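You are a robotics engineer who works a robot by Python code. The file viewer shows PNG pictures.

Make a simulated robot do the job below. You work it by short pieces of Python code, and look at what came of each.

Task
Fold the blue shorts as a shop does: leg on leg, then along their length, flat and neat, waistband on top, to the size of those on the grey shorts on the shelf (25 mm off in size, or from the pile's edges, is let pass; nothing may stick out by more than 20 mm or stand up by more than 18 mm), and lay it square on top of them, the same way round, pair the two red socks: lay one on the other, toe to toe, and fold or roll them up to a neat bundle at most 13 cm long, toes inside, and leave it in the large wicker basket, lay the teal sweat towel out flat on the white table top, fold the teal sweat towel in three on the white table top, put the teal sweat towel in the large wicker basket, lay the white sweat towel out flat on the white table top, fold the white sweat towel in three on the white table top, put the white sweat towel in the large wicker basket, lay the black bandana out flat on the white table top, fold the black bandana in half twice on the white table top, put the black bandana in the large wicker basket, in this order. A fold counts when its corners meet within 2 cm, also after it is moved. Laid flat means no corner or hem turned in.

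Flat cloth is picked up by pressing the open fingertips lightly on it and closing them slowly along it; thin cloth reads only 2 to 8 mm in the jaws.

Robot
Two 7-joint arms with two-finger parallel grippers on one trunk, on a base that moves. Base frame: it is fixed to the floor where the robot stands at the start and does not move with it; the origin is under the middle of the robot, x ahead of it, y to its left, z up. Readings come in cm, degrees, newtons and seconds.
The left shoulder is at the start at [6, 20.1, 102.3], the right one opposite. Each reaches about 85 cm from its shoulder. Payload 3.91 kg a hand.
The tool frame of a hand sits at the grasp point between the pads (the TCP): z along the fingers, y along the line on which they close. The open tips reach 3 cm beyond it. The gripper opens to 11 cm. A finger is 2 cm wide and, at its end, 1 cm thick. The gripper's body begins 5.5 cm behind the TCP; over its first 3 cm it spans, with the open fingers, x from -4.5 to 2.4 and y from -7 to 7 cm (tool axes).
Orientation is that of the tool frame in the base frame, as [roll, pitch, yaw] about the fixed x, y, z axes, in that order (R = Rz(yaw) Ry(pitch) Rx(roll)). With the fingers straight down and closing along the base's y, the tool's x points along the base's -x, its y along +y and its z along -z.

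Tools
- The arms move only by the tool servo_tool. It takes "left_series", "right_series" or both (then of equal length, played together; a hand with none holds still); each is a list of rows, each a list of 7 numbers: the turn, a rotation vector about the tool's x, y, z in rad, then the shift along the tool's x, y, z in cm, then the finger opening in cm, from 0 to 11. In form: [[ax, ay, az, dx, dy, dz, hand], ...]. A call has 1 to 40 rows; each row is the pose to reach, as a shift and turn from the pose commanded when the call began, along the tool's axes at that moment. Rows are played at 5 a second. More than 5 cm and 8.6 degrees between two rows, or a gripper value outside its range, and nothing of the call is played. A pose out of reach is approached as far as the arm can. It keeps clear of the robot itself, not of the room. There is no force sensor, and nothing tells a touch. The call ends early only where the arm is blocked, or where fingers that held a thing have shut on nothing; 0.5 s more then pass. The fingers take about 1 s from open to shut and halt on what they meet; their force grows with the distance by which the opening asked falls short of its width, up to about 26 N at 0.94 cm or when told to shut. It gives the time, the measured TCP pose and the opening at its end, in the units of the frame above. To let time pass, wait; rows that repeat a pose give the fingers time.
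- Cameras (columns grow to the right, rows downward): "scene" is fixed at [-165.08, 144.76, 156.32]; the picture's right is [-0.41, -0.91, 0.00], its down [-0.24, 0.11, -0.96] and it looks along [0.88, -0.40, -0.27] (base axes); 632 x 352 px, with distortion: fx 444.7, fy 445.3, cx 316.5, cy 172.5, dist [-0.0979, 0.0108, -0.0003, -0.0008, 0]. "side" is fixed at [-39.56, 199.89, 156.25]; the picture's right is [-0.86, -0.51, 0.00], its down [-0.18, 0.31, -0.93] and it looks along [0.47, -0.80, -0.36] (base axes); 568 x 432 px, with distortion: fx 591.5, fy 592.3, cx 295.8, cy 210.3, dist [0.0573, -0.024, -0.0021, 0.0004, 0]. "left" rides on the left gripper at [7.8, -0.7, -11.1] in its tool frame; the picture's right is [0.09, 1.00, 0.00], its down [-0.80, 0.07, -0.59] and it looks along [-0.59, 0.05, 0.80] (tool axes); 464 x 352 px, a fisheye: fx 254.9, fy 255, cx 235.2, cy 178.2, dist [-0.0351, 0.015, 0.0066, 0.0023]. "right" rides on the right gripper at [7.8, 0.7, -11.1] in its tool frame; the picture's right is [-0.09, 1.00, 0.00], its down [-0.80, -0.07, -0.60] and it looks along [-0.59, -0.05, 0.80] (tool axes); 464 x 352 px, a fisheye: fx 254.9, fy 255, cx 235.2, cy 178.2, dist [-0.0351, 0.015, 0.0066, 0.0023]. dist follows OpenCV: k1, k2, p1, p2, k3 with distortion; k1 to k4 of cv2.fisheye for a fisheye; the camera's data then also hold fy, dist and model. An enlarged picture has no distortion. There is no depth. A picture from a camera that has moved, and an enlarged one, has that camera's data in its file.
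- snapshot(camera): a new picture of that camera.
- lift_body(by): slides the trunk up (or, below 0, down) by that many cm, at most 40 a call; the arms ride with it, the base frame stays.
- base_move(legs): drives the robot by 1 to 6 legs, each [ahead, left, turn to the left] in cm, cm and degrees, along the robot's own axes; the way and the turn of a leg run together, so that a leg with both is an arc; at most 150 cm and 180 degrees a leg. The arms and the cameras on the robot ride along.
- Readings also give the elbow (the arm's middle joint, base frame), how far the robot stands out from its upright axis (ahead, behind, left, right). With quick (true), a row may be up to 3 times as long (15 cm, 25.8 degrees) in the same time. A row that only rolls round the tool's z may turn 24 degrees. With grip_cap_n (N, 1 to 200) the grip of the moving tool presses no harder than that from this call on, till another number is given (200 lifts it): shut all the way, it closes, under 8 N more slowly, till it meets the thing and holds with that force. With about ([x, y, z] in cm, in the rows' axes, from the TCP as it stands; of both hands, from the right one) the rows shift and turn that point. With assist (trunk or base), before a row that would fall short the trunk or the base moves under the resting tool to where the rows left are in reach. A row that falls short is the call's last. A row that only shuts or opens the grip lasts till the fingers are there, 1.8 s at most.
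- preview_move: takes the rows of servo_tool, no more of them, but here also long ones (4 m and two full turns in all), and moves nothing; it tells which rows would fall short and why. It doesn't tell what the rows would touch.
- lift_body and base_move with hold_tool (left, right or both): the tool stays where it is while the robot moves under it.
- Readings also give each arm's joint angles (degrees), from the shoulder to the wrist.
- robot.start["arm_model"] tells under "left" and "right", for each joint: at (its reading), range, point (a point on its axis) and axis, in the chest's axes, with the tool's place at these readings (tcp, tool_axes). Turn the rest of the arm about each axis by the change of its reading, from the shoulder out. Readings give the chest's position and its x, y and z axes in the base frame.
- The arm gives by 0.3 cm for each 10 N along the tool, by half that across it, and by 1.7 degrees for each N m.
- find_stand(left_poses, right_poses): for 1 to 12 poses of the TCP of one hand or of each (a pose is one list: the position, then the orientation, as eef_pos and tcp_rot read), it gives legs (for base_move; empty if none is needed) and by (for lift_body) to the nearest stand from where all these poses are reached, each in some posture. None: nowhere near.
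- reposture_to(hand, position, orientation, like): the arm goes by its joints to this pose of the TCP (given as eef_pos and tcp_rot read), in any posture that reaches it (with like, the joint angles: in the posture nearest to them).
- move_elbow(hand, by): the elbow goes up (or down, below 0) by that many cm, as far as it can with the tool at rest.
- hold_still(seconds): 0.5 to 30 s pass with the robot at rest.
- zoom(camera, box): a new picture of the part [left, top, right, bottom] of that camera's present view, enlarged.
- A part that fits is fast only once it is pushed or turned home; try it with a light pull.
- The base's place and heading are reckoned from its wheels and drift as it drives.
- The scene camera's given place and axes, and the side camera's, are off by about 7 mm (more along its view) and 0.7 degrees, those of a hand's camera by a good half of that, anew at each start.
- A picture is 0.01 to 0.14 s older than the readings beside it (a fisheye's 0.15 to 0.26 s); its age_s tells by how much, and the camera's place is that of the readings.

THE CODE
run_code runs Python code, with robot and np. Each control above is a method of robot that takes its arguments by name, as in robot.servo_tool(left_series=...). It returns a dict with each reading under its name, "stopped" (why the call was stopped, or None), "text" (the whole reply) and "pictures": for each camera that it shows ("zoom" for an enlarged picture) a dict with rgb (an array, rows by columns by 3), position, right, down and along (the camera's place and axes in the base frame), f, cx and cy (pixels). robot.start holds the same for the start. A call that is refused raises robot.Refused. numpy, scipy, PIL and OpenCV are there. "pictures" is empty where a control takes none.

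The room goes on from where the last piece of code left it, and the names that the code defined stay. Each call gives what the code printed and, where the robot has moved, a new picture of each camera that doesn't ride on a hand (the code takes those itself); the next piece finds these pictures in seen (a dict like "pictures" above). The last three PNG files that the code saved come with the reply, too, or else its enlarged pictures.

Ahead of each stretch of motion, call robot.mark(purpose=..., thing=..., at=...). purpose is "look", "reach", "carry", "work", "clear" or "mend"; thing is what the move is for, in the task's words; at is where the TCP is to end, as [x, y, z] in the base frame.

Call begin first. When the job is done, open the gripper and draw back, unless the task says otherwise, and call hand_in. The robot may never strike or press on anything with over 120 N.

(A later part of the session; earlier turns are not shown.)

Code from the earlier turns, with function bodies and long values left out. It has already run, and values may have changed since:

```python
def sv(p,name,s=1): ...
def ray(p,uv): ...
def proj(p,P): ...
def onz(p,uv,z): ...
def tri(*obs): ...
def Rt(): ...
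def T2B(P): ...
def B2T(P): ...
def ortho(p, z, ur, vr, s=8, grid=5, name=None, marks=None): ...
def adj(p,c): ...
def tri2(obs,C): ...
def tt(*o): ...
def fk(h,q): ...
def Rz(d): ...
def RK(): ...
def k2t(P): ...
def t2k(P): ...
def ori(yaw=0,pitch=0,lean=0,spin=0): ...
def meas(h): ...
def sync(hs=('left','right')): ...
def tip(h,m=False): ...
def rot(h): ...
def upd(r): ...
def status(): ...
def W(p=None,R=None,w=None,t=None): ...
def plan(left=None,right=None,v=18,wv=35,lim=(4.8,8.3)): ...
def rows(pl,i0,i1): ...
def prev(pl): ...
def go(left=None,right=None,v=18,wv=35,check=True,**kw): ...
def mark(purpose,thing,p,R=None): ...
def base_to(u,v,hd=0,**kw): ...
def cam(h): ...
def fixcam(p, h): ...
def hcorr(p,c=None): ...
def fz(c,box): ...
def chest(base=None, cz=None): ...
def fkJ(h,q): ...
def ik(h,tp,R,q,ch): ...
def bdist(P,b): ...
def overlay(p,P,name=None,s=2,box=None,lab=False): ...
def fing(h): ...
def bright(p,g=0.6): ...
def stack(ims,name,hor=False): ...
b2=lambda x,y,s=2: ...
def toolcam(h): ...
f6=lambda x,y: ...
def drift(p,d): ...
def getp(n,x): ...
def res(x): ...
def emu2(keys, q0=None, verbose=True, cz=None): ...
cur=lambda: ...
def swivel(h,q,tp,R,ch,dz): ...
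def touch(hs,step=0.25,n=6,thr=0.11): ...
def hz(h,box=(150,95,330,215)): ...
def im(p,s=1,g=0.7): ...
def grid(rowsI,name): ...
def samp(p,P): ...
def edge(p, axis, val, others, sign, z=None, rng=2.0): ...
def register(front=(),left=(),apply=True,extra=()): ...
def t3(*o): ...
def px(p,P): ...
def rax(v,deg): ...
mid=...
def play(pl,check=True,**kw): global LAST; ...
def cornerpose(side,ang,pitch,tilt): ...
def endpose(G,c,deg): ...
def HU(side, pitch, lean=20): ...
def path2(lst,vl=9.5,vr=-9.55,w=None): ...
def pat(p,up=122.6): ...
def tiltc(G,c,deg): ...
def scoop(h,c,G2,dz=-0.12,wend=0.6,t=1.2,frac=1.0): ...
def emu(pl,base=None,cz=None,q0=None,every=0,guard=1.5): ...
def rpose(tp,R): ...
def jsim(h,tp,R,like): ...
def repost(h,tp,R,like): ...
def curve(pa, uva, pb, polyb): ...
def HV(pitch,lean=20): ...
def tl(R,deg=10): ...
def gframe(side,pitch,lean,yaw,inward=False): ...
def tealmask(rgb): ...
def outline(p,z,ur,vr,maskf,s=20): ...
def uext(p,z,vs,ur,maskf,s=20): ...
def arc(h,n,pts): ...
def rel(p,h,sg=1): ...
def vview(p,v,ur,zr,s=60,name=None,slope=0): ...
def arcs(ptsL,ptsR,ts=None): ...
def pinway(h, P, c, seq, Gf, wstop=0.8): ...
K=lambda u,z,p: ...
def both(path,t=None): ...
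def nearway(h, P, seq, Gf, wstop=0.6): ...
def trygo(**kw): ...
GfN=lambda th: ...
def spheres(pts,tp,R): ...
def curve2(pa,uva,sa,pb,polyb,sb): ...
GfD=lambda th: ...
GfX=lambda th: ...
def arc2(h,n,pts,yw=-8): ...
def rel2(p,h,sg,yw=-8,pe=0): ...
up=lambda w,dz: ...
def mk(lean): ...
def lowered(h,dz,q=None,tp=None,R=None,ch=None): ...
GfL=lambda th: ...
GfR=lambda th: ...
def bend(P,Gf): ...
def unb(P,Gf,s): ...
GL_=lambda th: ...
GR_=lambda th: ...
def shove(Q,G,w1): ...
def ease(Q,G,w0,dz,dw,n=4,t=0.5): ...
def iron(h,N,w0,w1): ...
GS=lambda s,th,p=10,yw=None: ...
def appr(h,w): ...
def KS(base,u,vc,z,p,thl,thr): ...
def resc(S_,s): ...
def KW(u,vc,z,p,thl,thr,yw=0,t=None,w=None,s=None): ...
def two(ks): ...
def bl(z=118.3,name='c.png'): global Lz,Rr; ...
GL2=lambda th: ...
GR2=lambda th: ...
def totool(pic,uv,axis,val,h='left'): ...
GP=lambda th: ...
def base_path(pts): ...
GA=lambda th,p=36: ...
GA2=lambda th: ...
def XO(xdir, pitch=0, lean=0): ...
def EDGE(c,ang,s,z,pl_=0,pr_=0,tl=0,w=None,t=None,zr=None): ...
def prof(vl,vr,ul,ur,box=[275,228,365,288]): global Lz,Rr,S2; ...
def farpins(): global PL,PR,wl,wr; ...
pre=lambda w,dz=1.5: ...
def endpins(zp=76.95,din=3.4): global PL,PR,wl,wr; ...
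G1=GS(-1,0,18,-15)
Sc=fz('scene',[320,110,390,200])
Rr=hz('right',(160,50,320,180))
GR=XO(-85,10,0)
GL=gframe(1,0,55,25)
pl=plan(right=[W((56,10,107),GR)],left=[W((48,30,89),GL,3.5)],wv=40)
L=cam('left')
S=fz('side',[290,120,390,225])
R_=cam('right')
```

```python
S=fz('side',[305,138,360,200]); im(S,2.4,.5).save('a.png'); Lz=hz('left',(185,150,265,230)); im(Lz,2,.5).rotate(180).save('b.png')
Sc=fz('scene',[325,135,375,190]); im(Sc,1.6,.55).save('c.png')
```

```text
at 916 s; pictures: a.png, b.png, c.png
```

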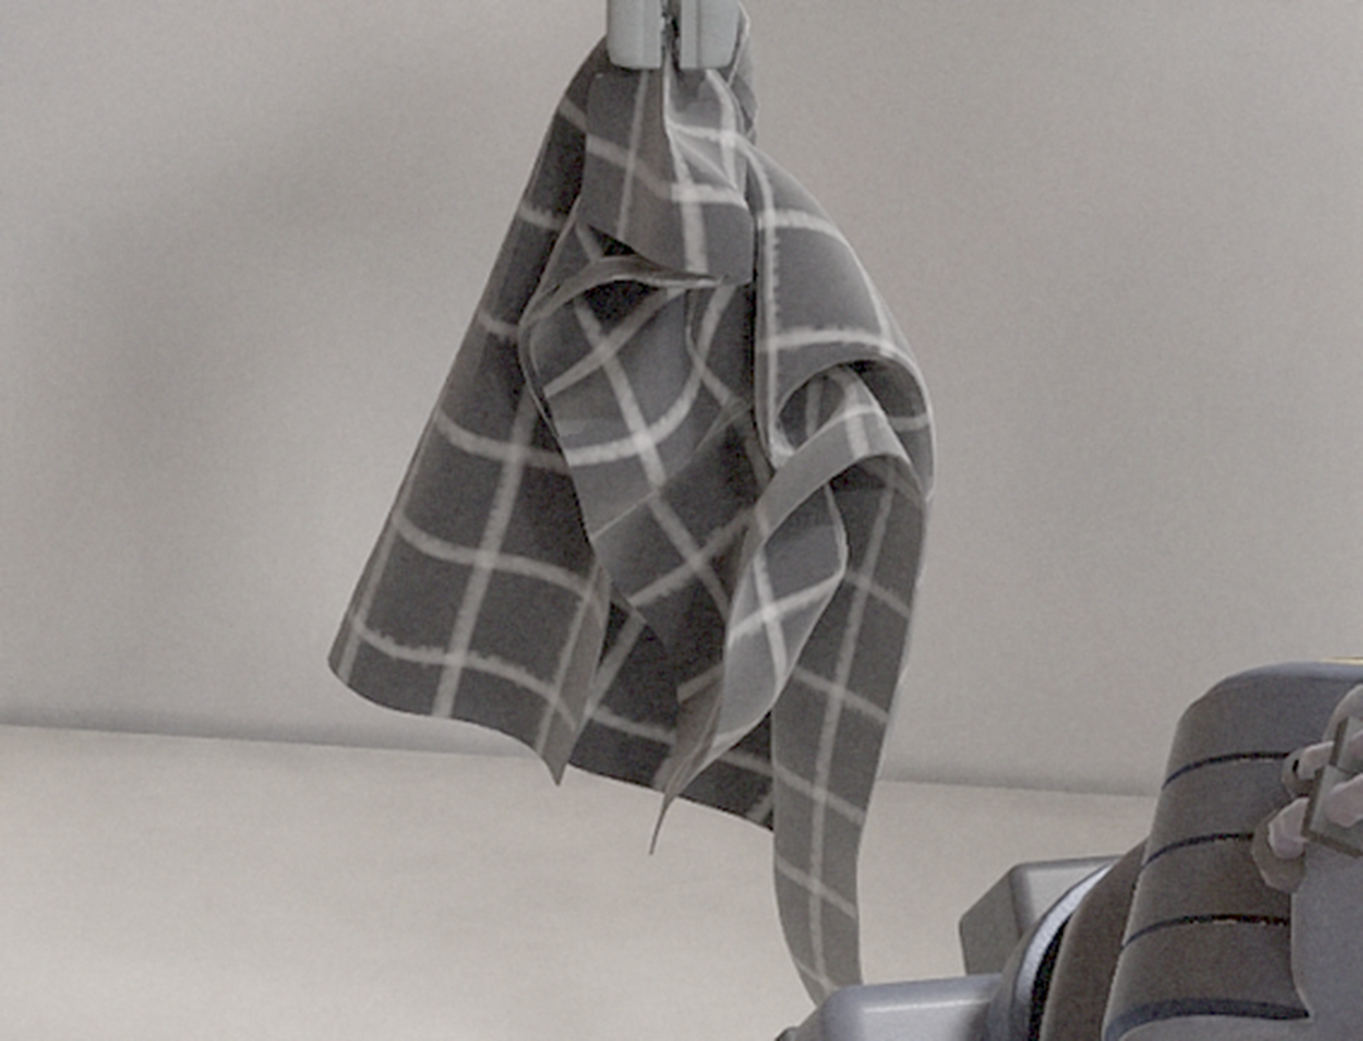

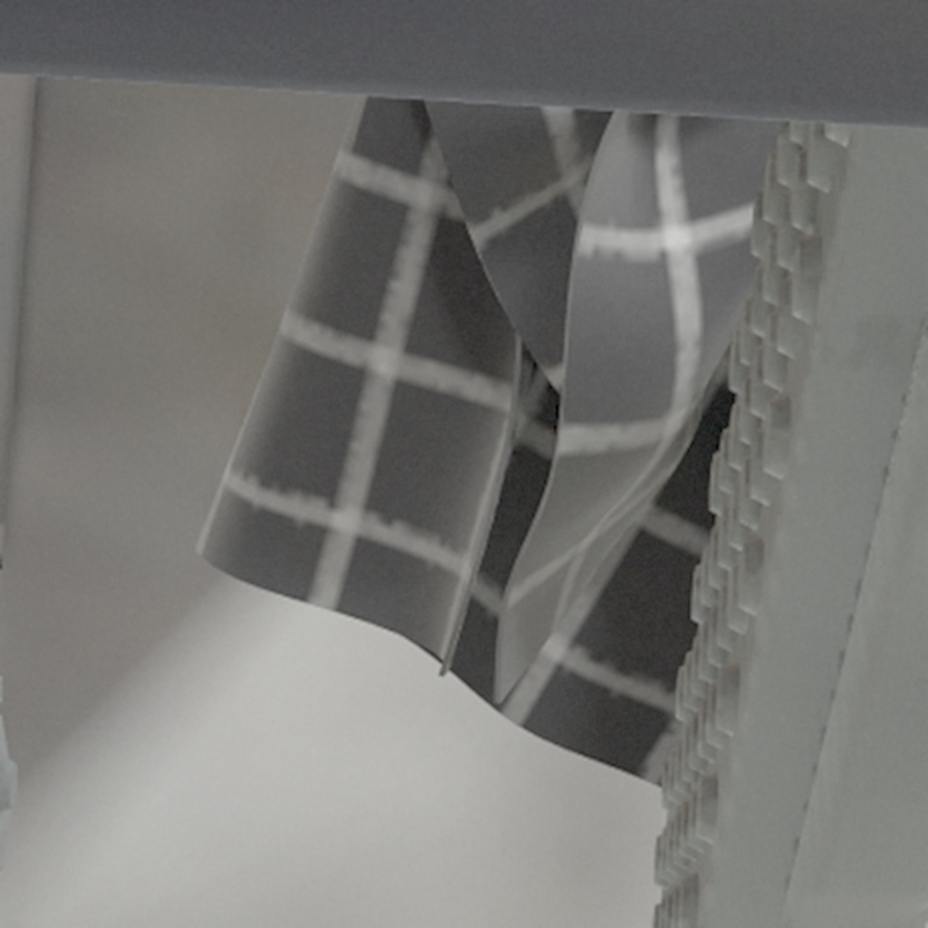

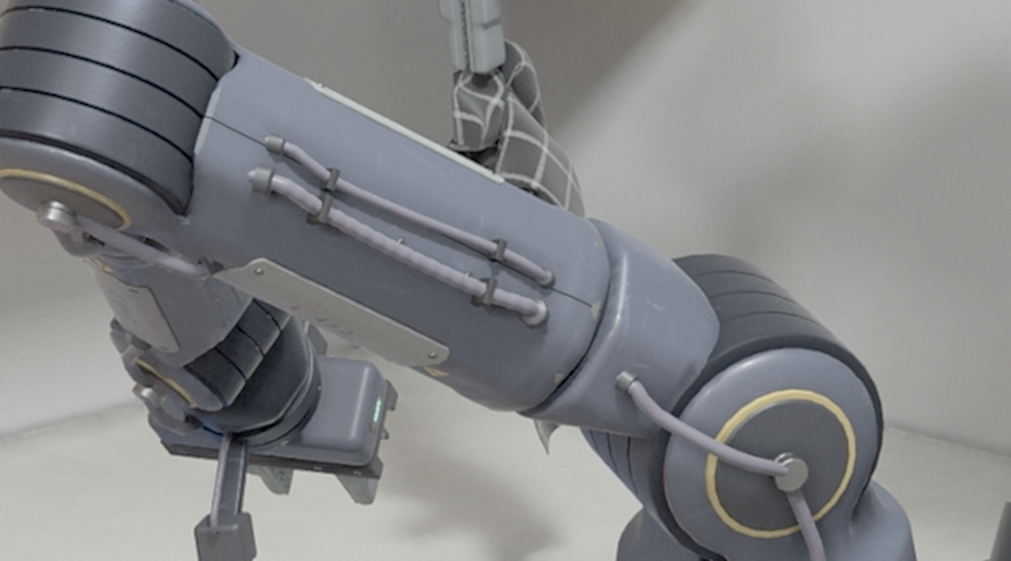

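```python
lr=lambda x,y:b2(927-x,927-y,2)
C,e=t3((S,b2(652,853,2.4)),(Lz,lr(500,703))); print('C',C,e)
print('A',t3((S,b2(558,785,2.4)),(Lz,lr(443,677))))
print('cross',t3((S,b2(768,612,2.4)),(Lz,lr(679,241))))
print('hem1 line',t3((S,b2(730,640,2.4)),(Lz,lr(580,240))), t3((S,b2(718,742,2.4)),(Lz,lr(560,438))))
rot180=lambda pts:[(927-x,927-y) for x,y in pts]
for s_ in [(668,800),(690,770),(718,742)]: print(s_,curve2(S,s_,2.4,Lz,rot180([(500,703),(503,605),(535,520),(558,440),(575,240)]),2),curve2(S,s_,2.4,Lz,rot180([(500,703),(560,620),(640,510),(700,410),(750,300)]),2))
```

```text
C [55.57 11.57 90.33] [0.04, 0.04]
A (array([57.94,  8.36, 90.59]), [0.08, 0.08])
cross (array([53.25, 12.51, 95.87]), [0.02, 0.02])
hem1 line (array([53.86, 13.91, 95.66]), [0.02, 0.02]) (array([54.07, 13.63, 93.43]), [0.01, 0.01])
(668, 800) (array([55.22, 12.27, 91.69]), 0.0) (array([55.43, 10.64, 91.12]), 0.02)
(690, 770) (array([54.74, 12.71, 92.5 ]), 0.02) (array([54.99, 10.62, 91.8 ]), 0.0)
(718, 742) (array([54.04, 13.79, 93.5 ]), 0.02) (array([54.41, 10.82, 92.5 ]), 0.02)
at 916 s; pictures: none, as the robot has not moved
```

```python
GR=XO(-5,8,0); GL=gframe(1,0,12,0)
mark('work','black bandana',(55,3,80),GR)
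pl=plan(right=[W((55.5,19,106),XO(-45,9,0)),W((55,25,101),GR),W((55,17,90)),W((55,3,80))],
        left=[W((49,39,89),mid(rot('left'),GL,.3)),W((49,46,89),mid(rot('left'),GL,.6)),W((50,43,89),mid(rot('left'),GL,.85)),W((51,30,86),GL)],v=13,wv=40); emu(pl)
try: play(pl)
except RuntimeError as e: print(e)
status()
L=cam('left'); S=fz('side',[295,190,365,250]); R_=cam('right')
im(S,2,.55).save('a.png'); stack([im(L,2,.55),im(R_,2,.55)],'b.png',hor=True)
```

```text
left rows 24 q [ 21.  43.  45. 107. -47.  54. -40.] elbow [ 35.  58. 123.] wrist [ 51.  35. 109.] err 0.05 {}
right rows 24 q [  34.   53.   52.  107.  -78.   61. -117.] elbow [ 35. -20. 116.] wrist [ 52.   3. 103.] err 0.05 {'shelf': 3.8}
arm-arm 14.6
t 922.0 base [ 7.11 21.26] -0.6 chest z 102.39
  left tip [51.1  29.92 85.94] dev [ 0.1  -0.08 -0.06] 0.22 w 3.46 elbow [ 34.63  57.56 123.1 ] q [20.4, 42.5, 44.8, 106.8, -47.2, 53.4, -39.9]
  right tip [54.98  3.01 79.92] dev [-0.02  0.01 -0.08] 0.1 w 0.24 elbow [ 35.18 -19.73 116.6 ] q [33.5, 52.7, 51.3, 107.1, -78.1, 61.1, -116.7]
at 922 s; pictures: scene, side, a.png, b.png
```

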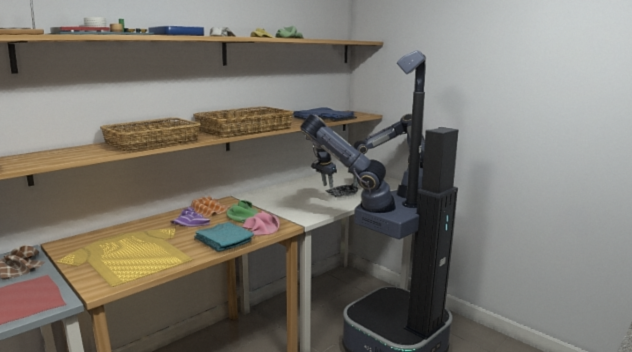

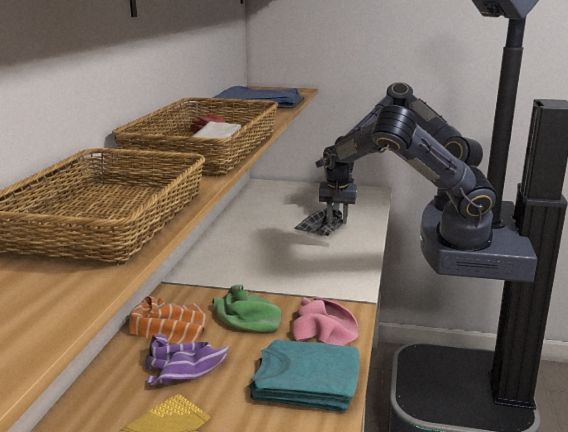

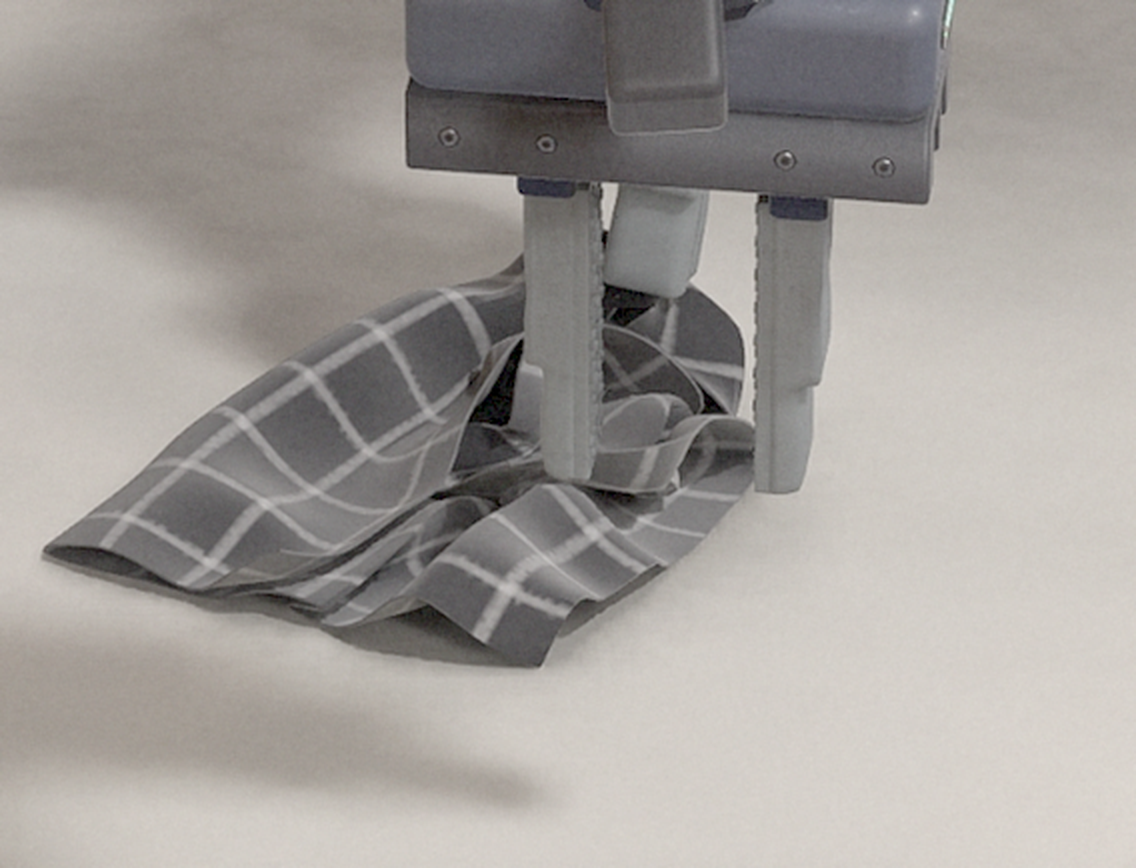

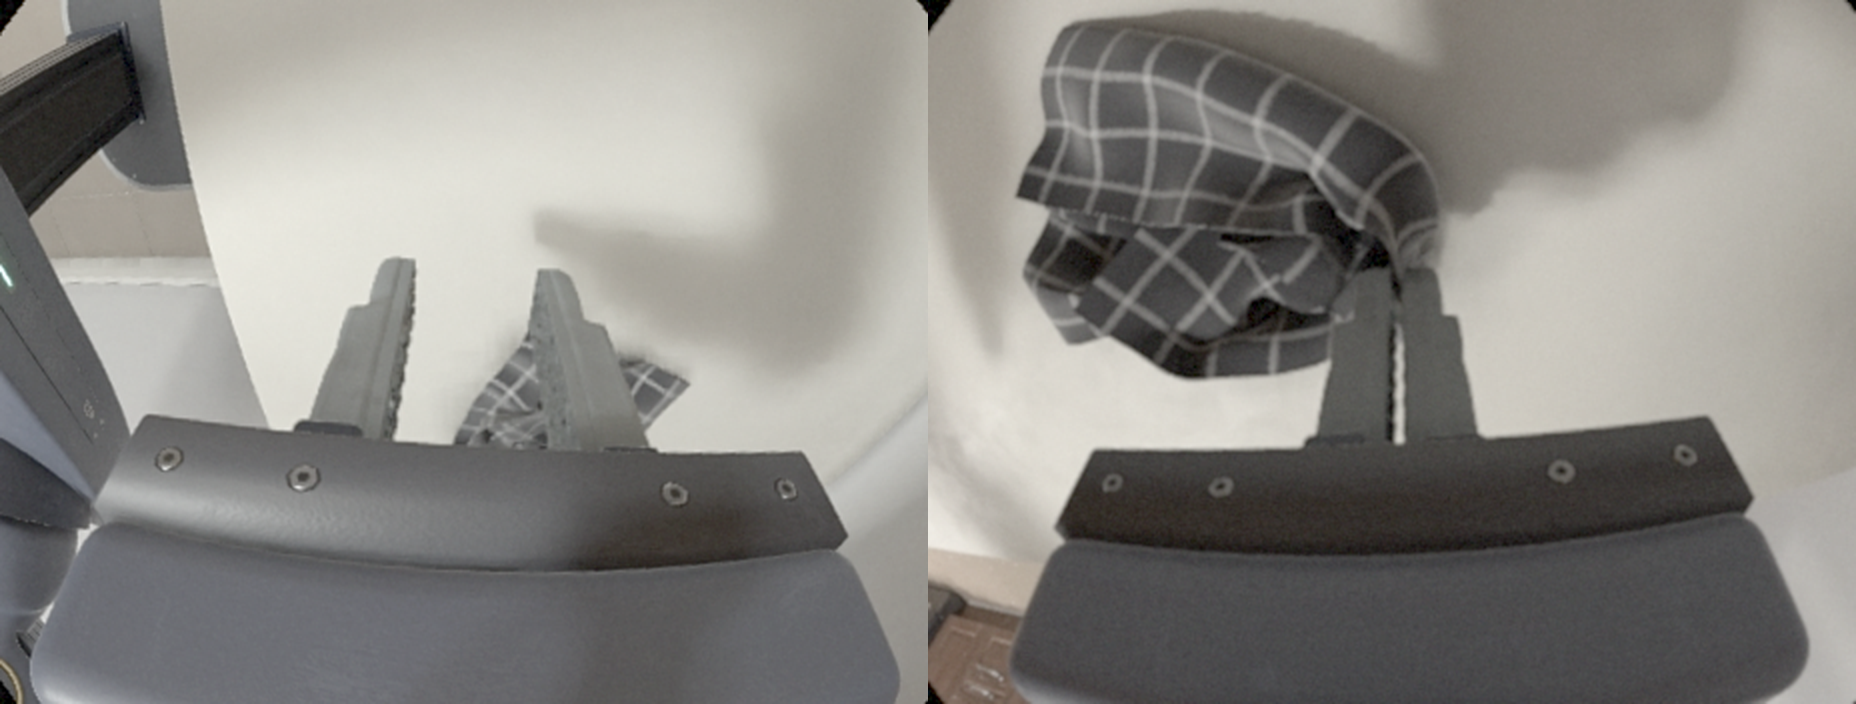

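```python
Rr=hz('right',(30,0,260,200)); im(Rr,2.4,.5).save('a.png'); ortho(Rr,77,(46,72),(-2,28),s=36,grid=2,name='b.png'); S=fz('side',[295,205,350,242]); im(S,2.4,.5).save('c.png')
```

```text
at 922 s; pictures: a.png, b.png, c.png
```

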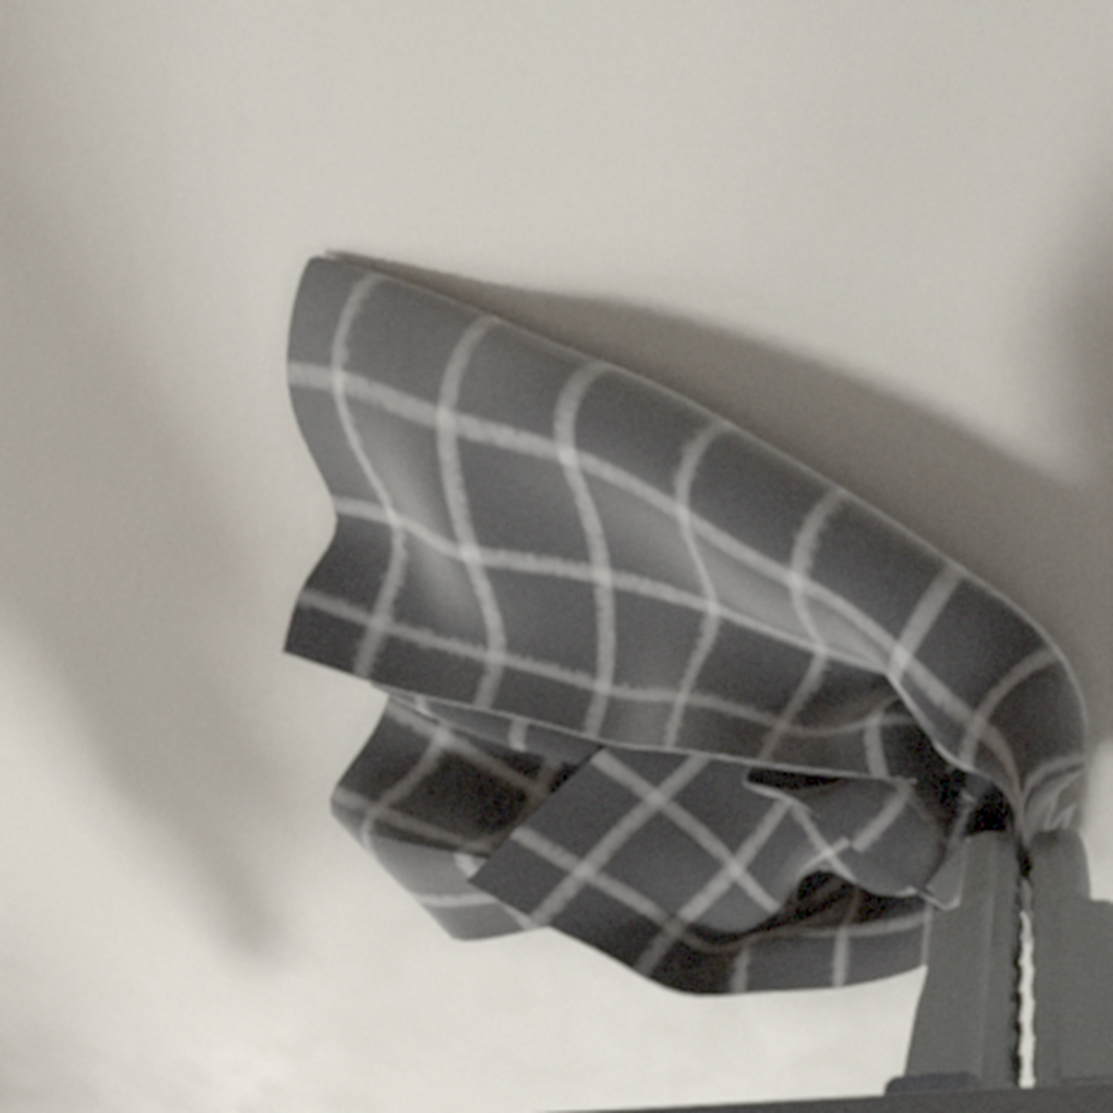

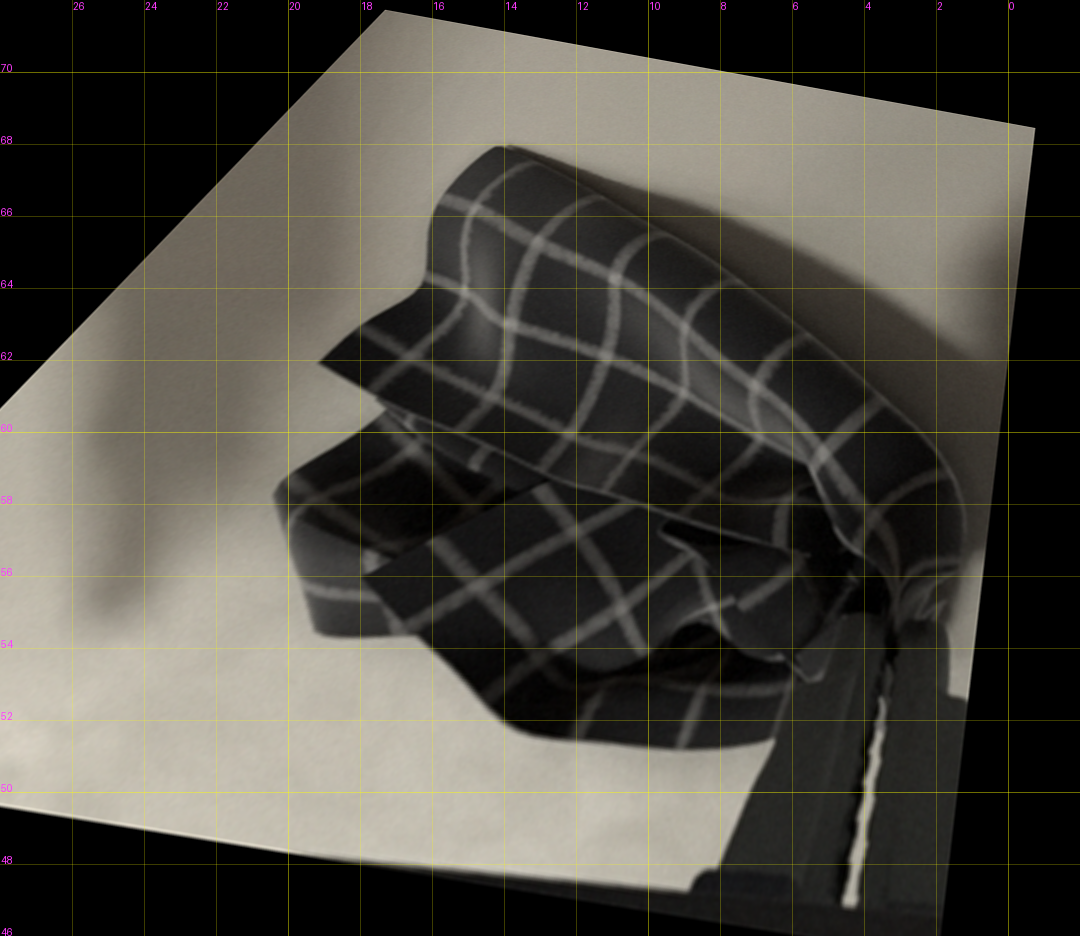

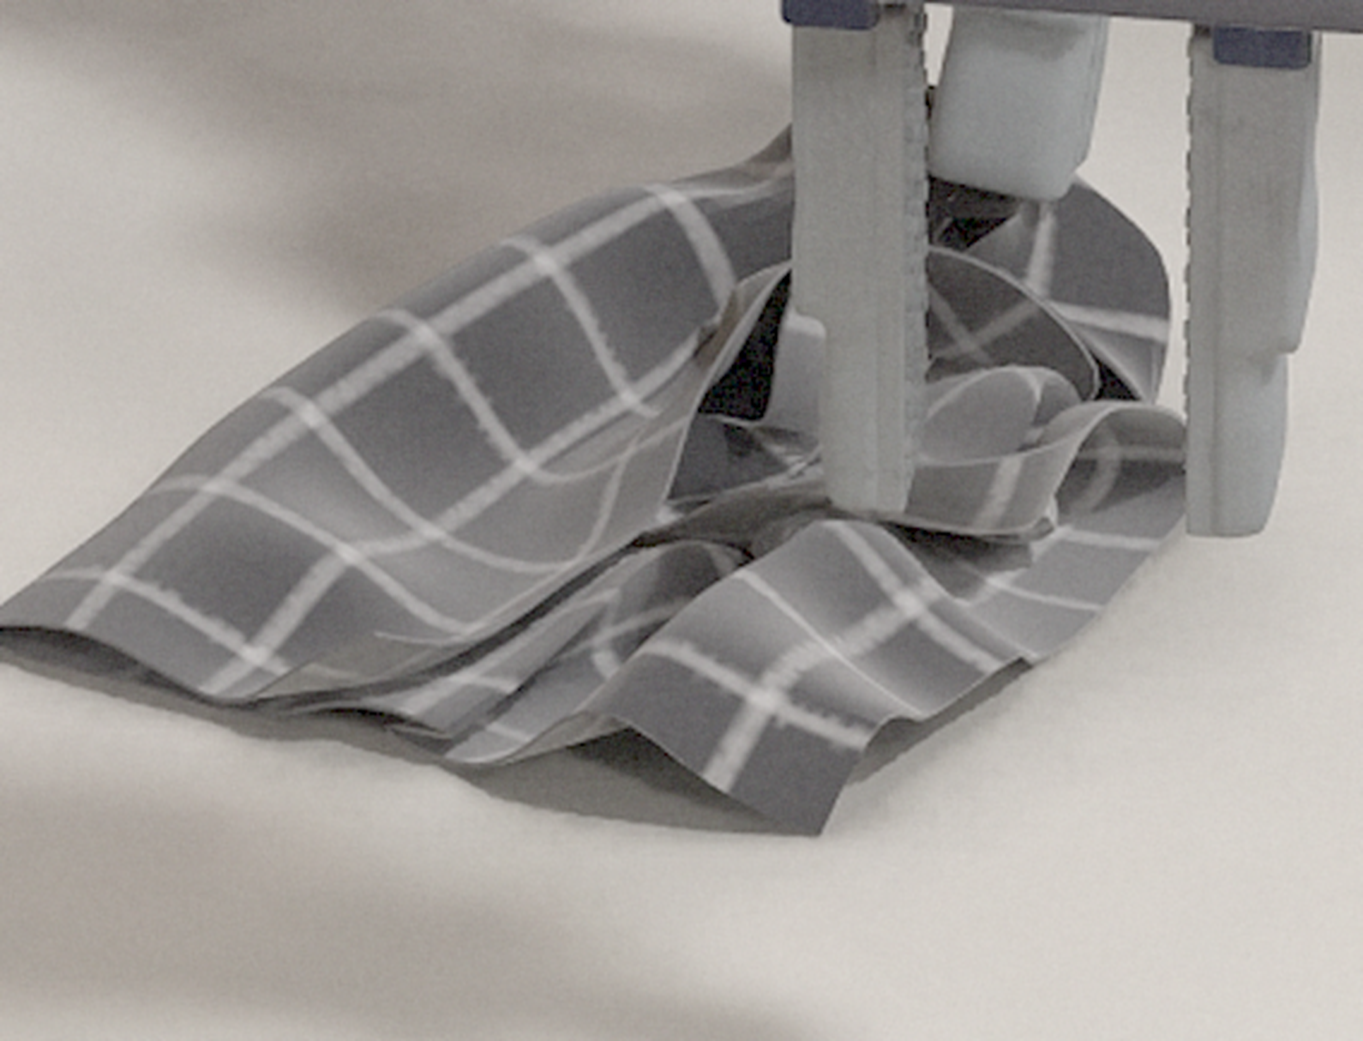

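```python
Lz=hz('left',(270,150,360,225)); im(Lz,2,.5).rotate(180).save('a.png')
print('A',t3((S,b2(376,633,2.4)),(Rr,b2(284,650,2.4))))
print('cross1',t3((S,b2(258,660,2.4)),(Rr,b2(397,522,2.4))),'cross0',t3((S,b2(112,580,2.4)),(Rr,b2(338,380,2.4))))
print('hem line2',t3((S,b2(465,632,2.4)),(Rr,b2(483,706,2.4))),'line3',t3((S,b2(575,565,2.4)),(Rr,b2(592,735,2.4))))
print('C',t3((S,b2(1055,520,2.4)),(Rr,b2(470,880,2.4))),t3((S,b2(870,512,2.4)),(Rr,b2(470,880,2.4))), 'D',B2T(onz(S,[b2(822,835,2.4)],76.05)))
```

```text
A (array([61.7, 18.1, 78. ]), [0.2, 0.2])
cross1 (array([63.76, 15.51, 76.35]), [0.17, 0.17]) cross0 (array([65.99, 14.72, 77.09]), [0.19, 0.19])
hem line2 (array([60.36, 15.33, 76.91]), [0.33, 0.33]) line3 (array([59.25, 12.95, 77.06]), [0.27, 0.27])
C (array([54.48, 15.86, 79.09]), [2.06, 2.06]) (array([55.79, 15.81, 79.22]), [0.79, 0.79]) D [[55.09 19.42 76.05]]
at 922 s; pictures: a.png
```

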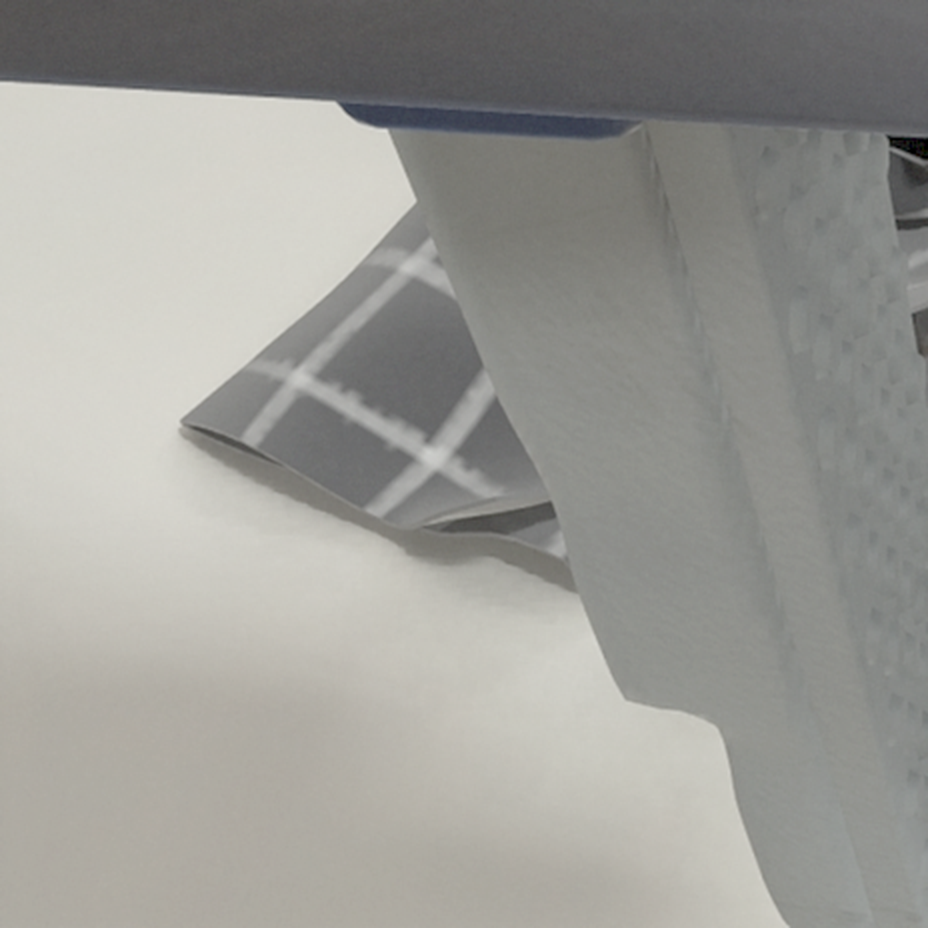

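```python
GL=GS(1,-30,0,12); tA=np.array([62.0,16.75,77.1])
mark('reach','black bandana',tA,GL)
pl=plan(left=[W((57,25,85),mid(rot('left'),GL,.6)),W(tA-4.5*GL[:,2],GL,2.6)],wv=45); emu(pl); play(pl); status()
Lz=hz('left',(150,70,320,220)); Rr=hz('right',(30,0,260,200)); S=fz('side',[295,205,350,242])
stack([im(Lz,2,.5),im(Rr,2,.5)],'a.png',hor=True); im(S,2,.5).save('b.png')
```

```text
left rows 12 q [  21.   71.   56.   87.  -65.   48. -116.] elbow [ 43.  56. 109.] wrist [ 59.  30. 101.] err 0.03 {}
arm-arm 8.7
t 925.4 base [ 7.11 21.26] -0.5 chest z 102.43
  left tip [61.65 18.89 80.97] dev [ 0.12 -0.06 -0.03] 0.23 w 2.56 elbow [ 42.98  56.05 109.1 ] q [21.0, 70.5, 55.8, 86.9, -64.2, 48.1, -116.5]
  right tip [54.98  3.02 79.93] dev [-0.02  0.02 -0.07] 0.1 w 0.24 elbow [ 35.18 -19.73 116.6 ] q [33.5, 52.7, 51.3, 107.1, -78.1, 61.0, -116.6]
at 925 s; pictures: scene, side, a.png, b.png
```

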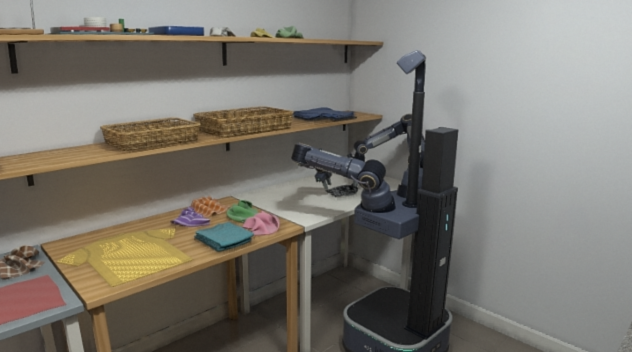

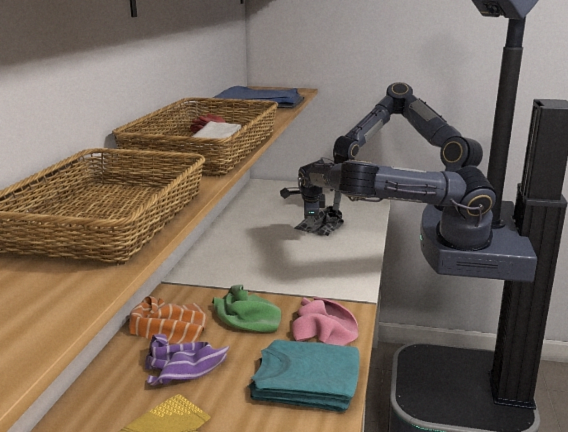

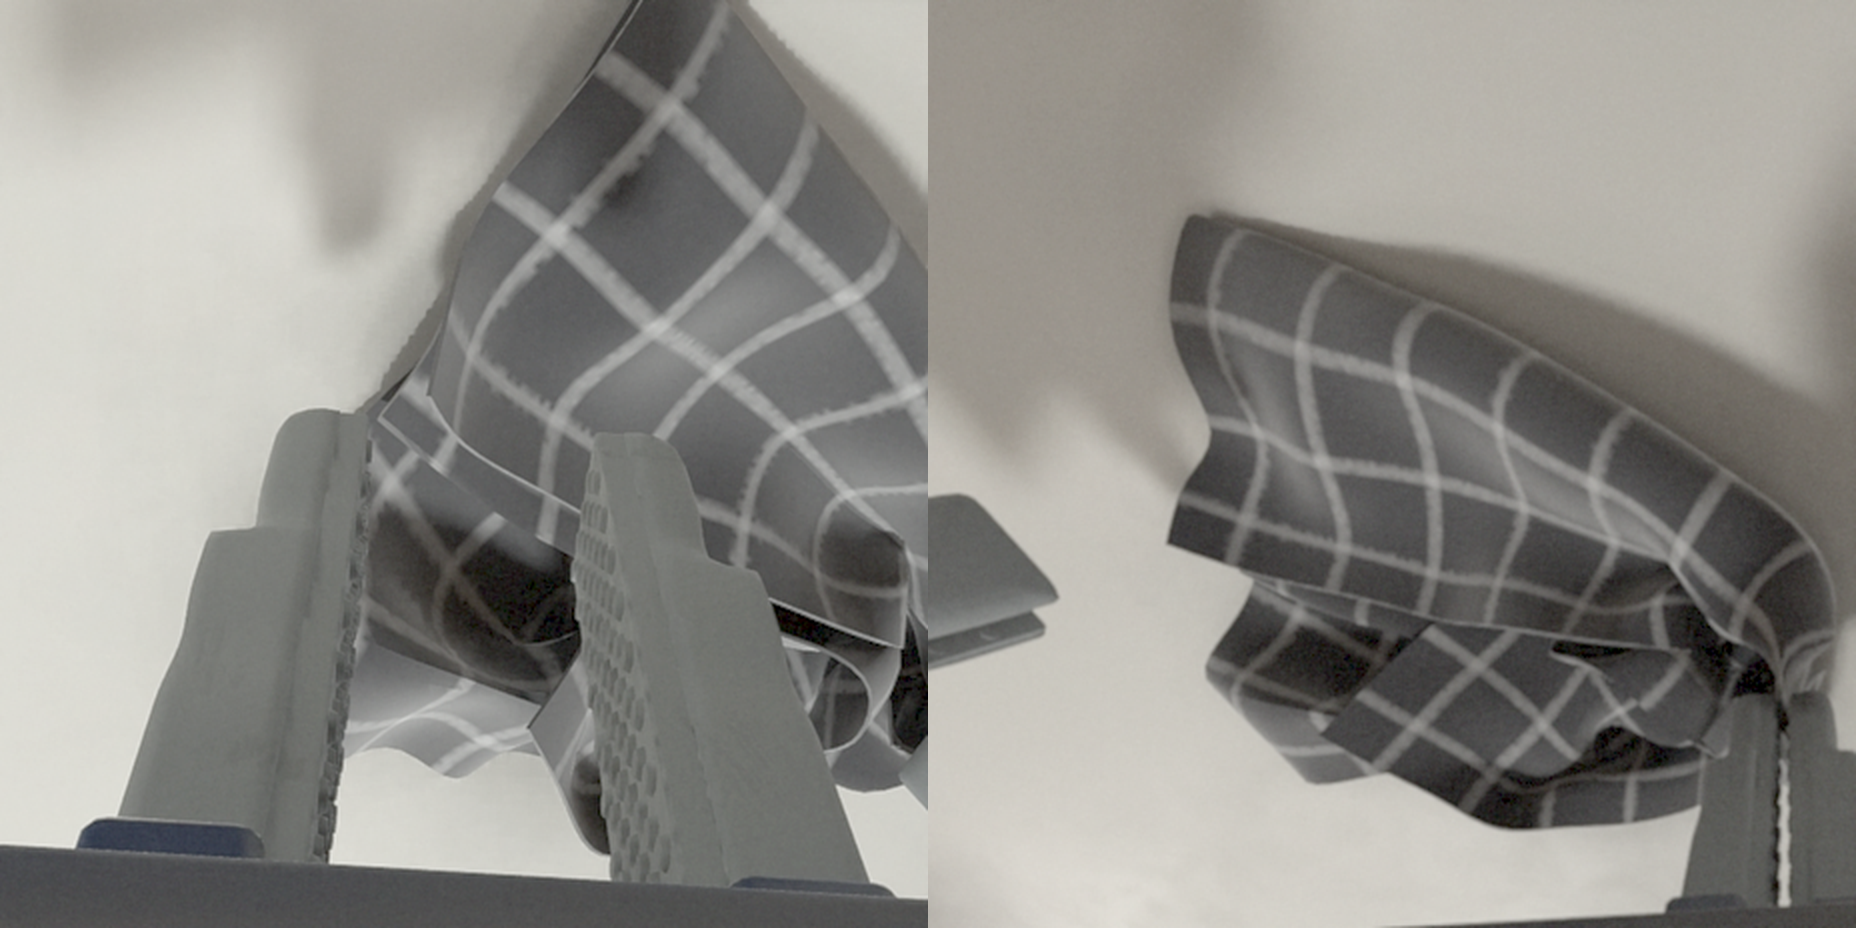

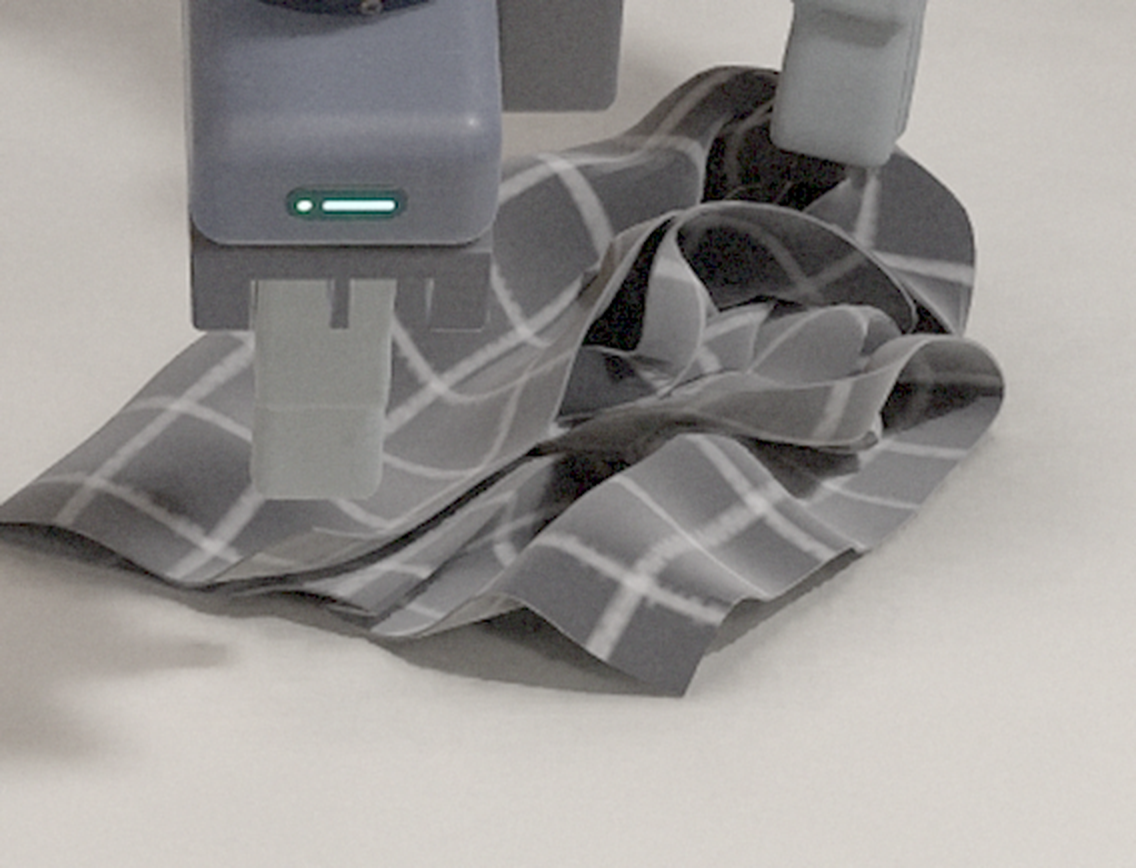

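```python
pts={'A':((428,395),(1168-928,542)),'x00':((472,358),(1247-928,522)),'x01':((556,418),(1338-928,549)),'x10':((560,235),(1258-928,432)),'hem_l1':((455,432),(1234-928,562)),'hem_o1':((450,315),(1178-928,498))}
for k,(a,b) in pts.items():
    X,e=t3((Lz,b2(*a)),(Rr,b2(*b))); print(k,X,e,'tool',((X-tA)@GL).round(2))
print(B2T(onz(Lz,[b2(378,422),b2(400,385)],76.4)),B2T(onz(Lz,[b2(378,422)],76.8)))
```

```text
A [61.75 17.98 78.14] [0.12, 0.12] tool [ 0.02 -0.57 -1.53]
x00 [61.92 16.59 77.01] [0.11, 0.11] tool [-0.11  0.07  0.15]
x01 [60.9  14.54 76.93] [0.06, 0.06] tool [-1.53  1.59  1.12]
x10 [63.85 15.34 76.65] [0.1, 0.1] tool [1.51 1.3  1.27]
hem_l1 [61.   17.   77.67] [0.14, 0.14] tool [-0.92 -0.11 -0.72]
hem_o1 [62.72 17.58 77.56] [0.09, 0.09] tool [ 0.88 -0.34 -0.73]
[[60.41 17.61 76.4 ]
 [61.05 17.38 76.4 ]] [[60.59 17.87 76.8 ]]
at 925 s; pictures: none, as the robot has not moved
```

```python
t1=tA+0.15*GL[:,0]-0.1*GL[:,2]-0.08*GL[:,1]
trygo(left=[W(t1-1.5*GL[:,2],None,2.1,.7),W(t1,None,2.0,.7),W(None,None,0,1.2),W(t=.5)]); status()
Lz=hz('left',(170,90,300,220)); S=fz('side',[295,205,350,242])
stack([im(Lz,1.8,.5),im(S,1.6,.5)],'a.png',hor=True)
```

```text
t 929.9 base [ 7.11 21.26] -0.5 chest z 102.43
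  left tip [62.2  16.89 77.17] dev [ 0.08 -0.01  0.02] 0.35 w 0.18 elbow [ 44.33  54.08 106.9 ] q [18.4, 75.5, 52.4, 83.5, -66.4, 44.7, -116.4]
  right tip [54.98  3.02 79.92] dev [-0.02  0.02 -0.08] 0.1 w 0.24 elbow [ 35.18 -19.73 116.6 ] q [33.5, 52.7, 51.3, 107.1, -78.1, 61.0, -116.6]
at 930 s; pictures: scene, side, a.png
```

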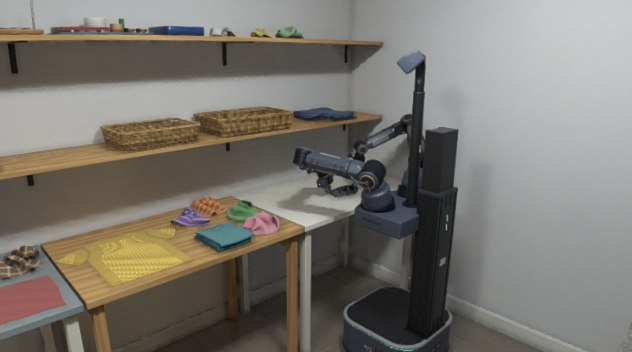

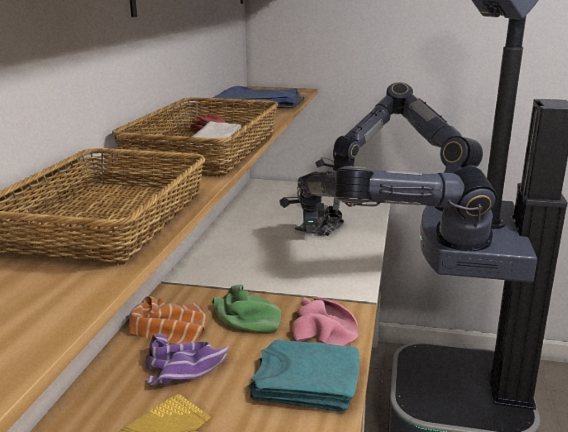

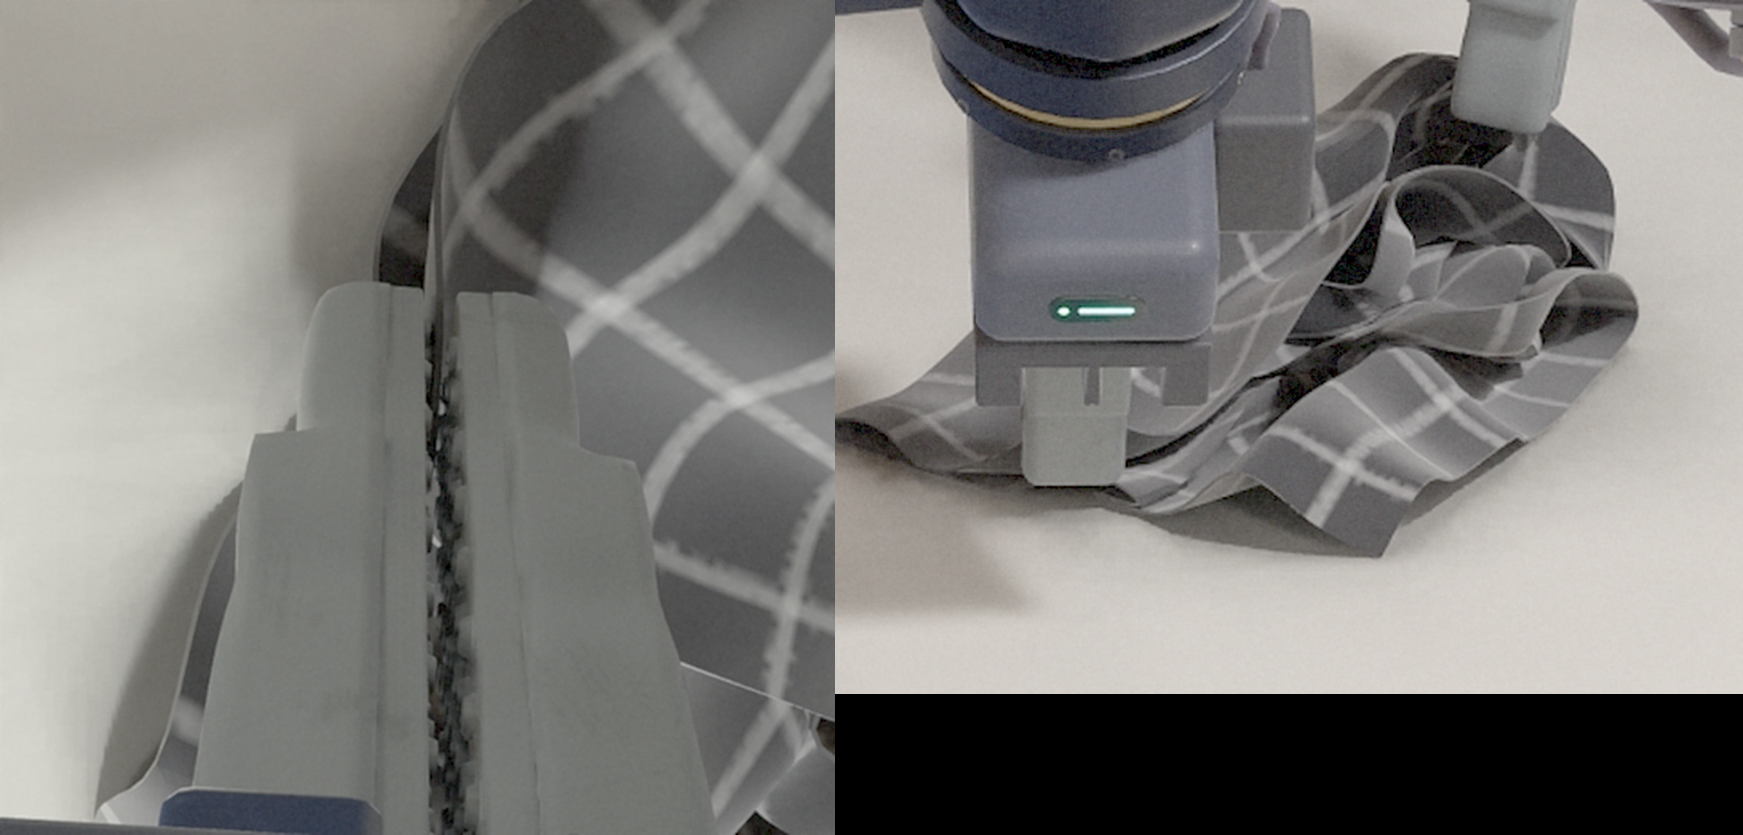

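```python
GL=XO(60,8,0); GR=gframe(-1,0,55,-15)
mark('work','black bandana',(54,24,112),GL)
pl=plan(left=[W(t=.7),W((61.5,18,81),GS(1,-24,2,16),t=.7),W((57,21,96),mid(GS(1,-10,5,25),GL,.4)),W((54,24,112),GL)],
        right=[W((55,3,80.2),None,3.0),W((54.5,1.5,84),None,3.5),W((52,0,88),mid(rot('right'),GR,.45)),W((50,2,90),GR)],v=14,wv=42); emu(pl,every=5)
try: play(pl)
except RuntimeError as e: print(e)
status()
S=fz('side',[285,130,385,240]); R_=cam('right'); L=cam('left')
im(S,2.2,.5).save('a.png'); stack([im(L,2,.55),im(R_,2,.55).rotate(180)],'b.png',hor=True)
```

```text
0 [62.12 16.9  77.15] [  18.   75.   52.   84.  -67.   45. -116.] [ 44.  54. 107.] 0.0
   5 [61.99 17.16 78.02] [  16.   73.   51.   85.  -68.   45. -111.] [ 44.  53. 109.] 0.0
   10 [59.69 19.3  87.13] [  7.  58.  49.  89. -64.  59. -90.] [ 42.  51. 118.] 0.0
   15 [56.21 21.68 99.53] [ -3.  46.  50.  82. -53.  83. -76.] [ 37.  48. 125.] 0.0
   20 [ 54.26  23.63 109.95] [-11.  40.  48.  69. -48. 102. -69.] [ 35.  46. 128.] 0.0
left rows 23 q [-13.  40.  48.  65. -48. 106. -68.] elbow [ 34.  46. 128.] wrist [ 52.  21. 135.] err 0.04 {'shelf': 3.6, 'table': 5.5}
   0 [55.  3. 80.] [  33.   53.   51.  107.  -78.   61. -117.] [ 35. -20. 116.] 0.0
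   5 [54.89  2.57 81.32] [  34.   51.   53.  107.  -76.   62. -118.] [ 35. -20. 117.] 0.0
   10 [53.47  0.59 86.16] [  44.   46.   61.  102.  -56.   66. -118.] [ 30. -23. 119.] 0.0
   15 [51.51  0.08 88.59] [  58.   46.   66.  100.  -34.   63. -105.] [ 26. -26. 117.] 0.0
   20 [50.21  1.48 89.9 ] [ 73.  48.  69. 108. -16.  49. -89.] [ 20. -29. 115.] 0.0
right rows 23 q [ 76.  48.  69. 111. -13.  44. -86.] elbow [ 19. -30. 115.] wrist [ 45. -17. 103.] err 0.05 {'rwall': 1.0}
arm-arm 7.3
Traceback (most recent call last):
  File "code325", line 4, in <module>
    right=[W((55,3,80.2),None,3.0),W((54.5,1.5,84),None,3.5),W((52,0,88),mid(rot('right'),GR,.45)),W((50,2,90),GR)],v=14,wv=42); emu(pl,every=5)
                                                                                                                                 ~~~^^^^^^^^^^^^
  File "code66", line 18, in emu
    if guard is not None and worst<guard: raise RuntimeError('clearance %.1f'%worst)
                                          ^^^^^^^^^^^^^^^^^^^^^^^^^^^^^^^^^^^^^^^^^^
RuntimeError: clearance 1.0
at 930 s; pictures: none, as the robot has not moved
```

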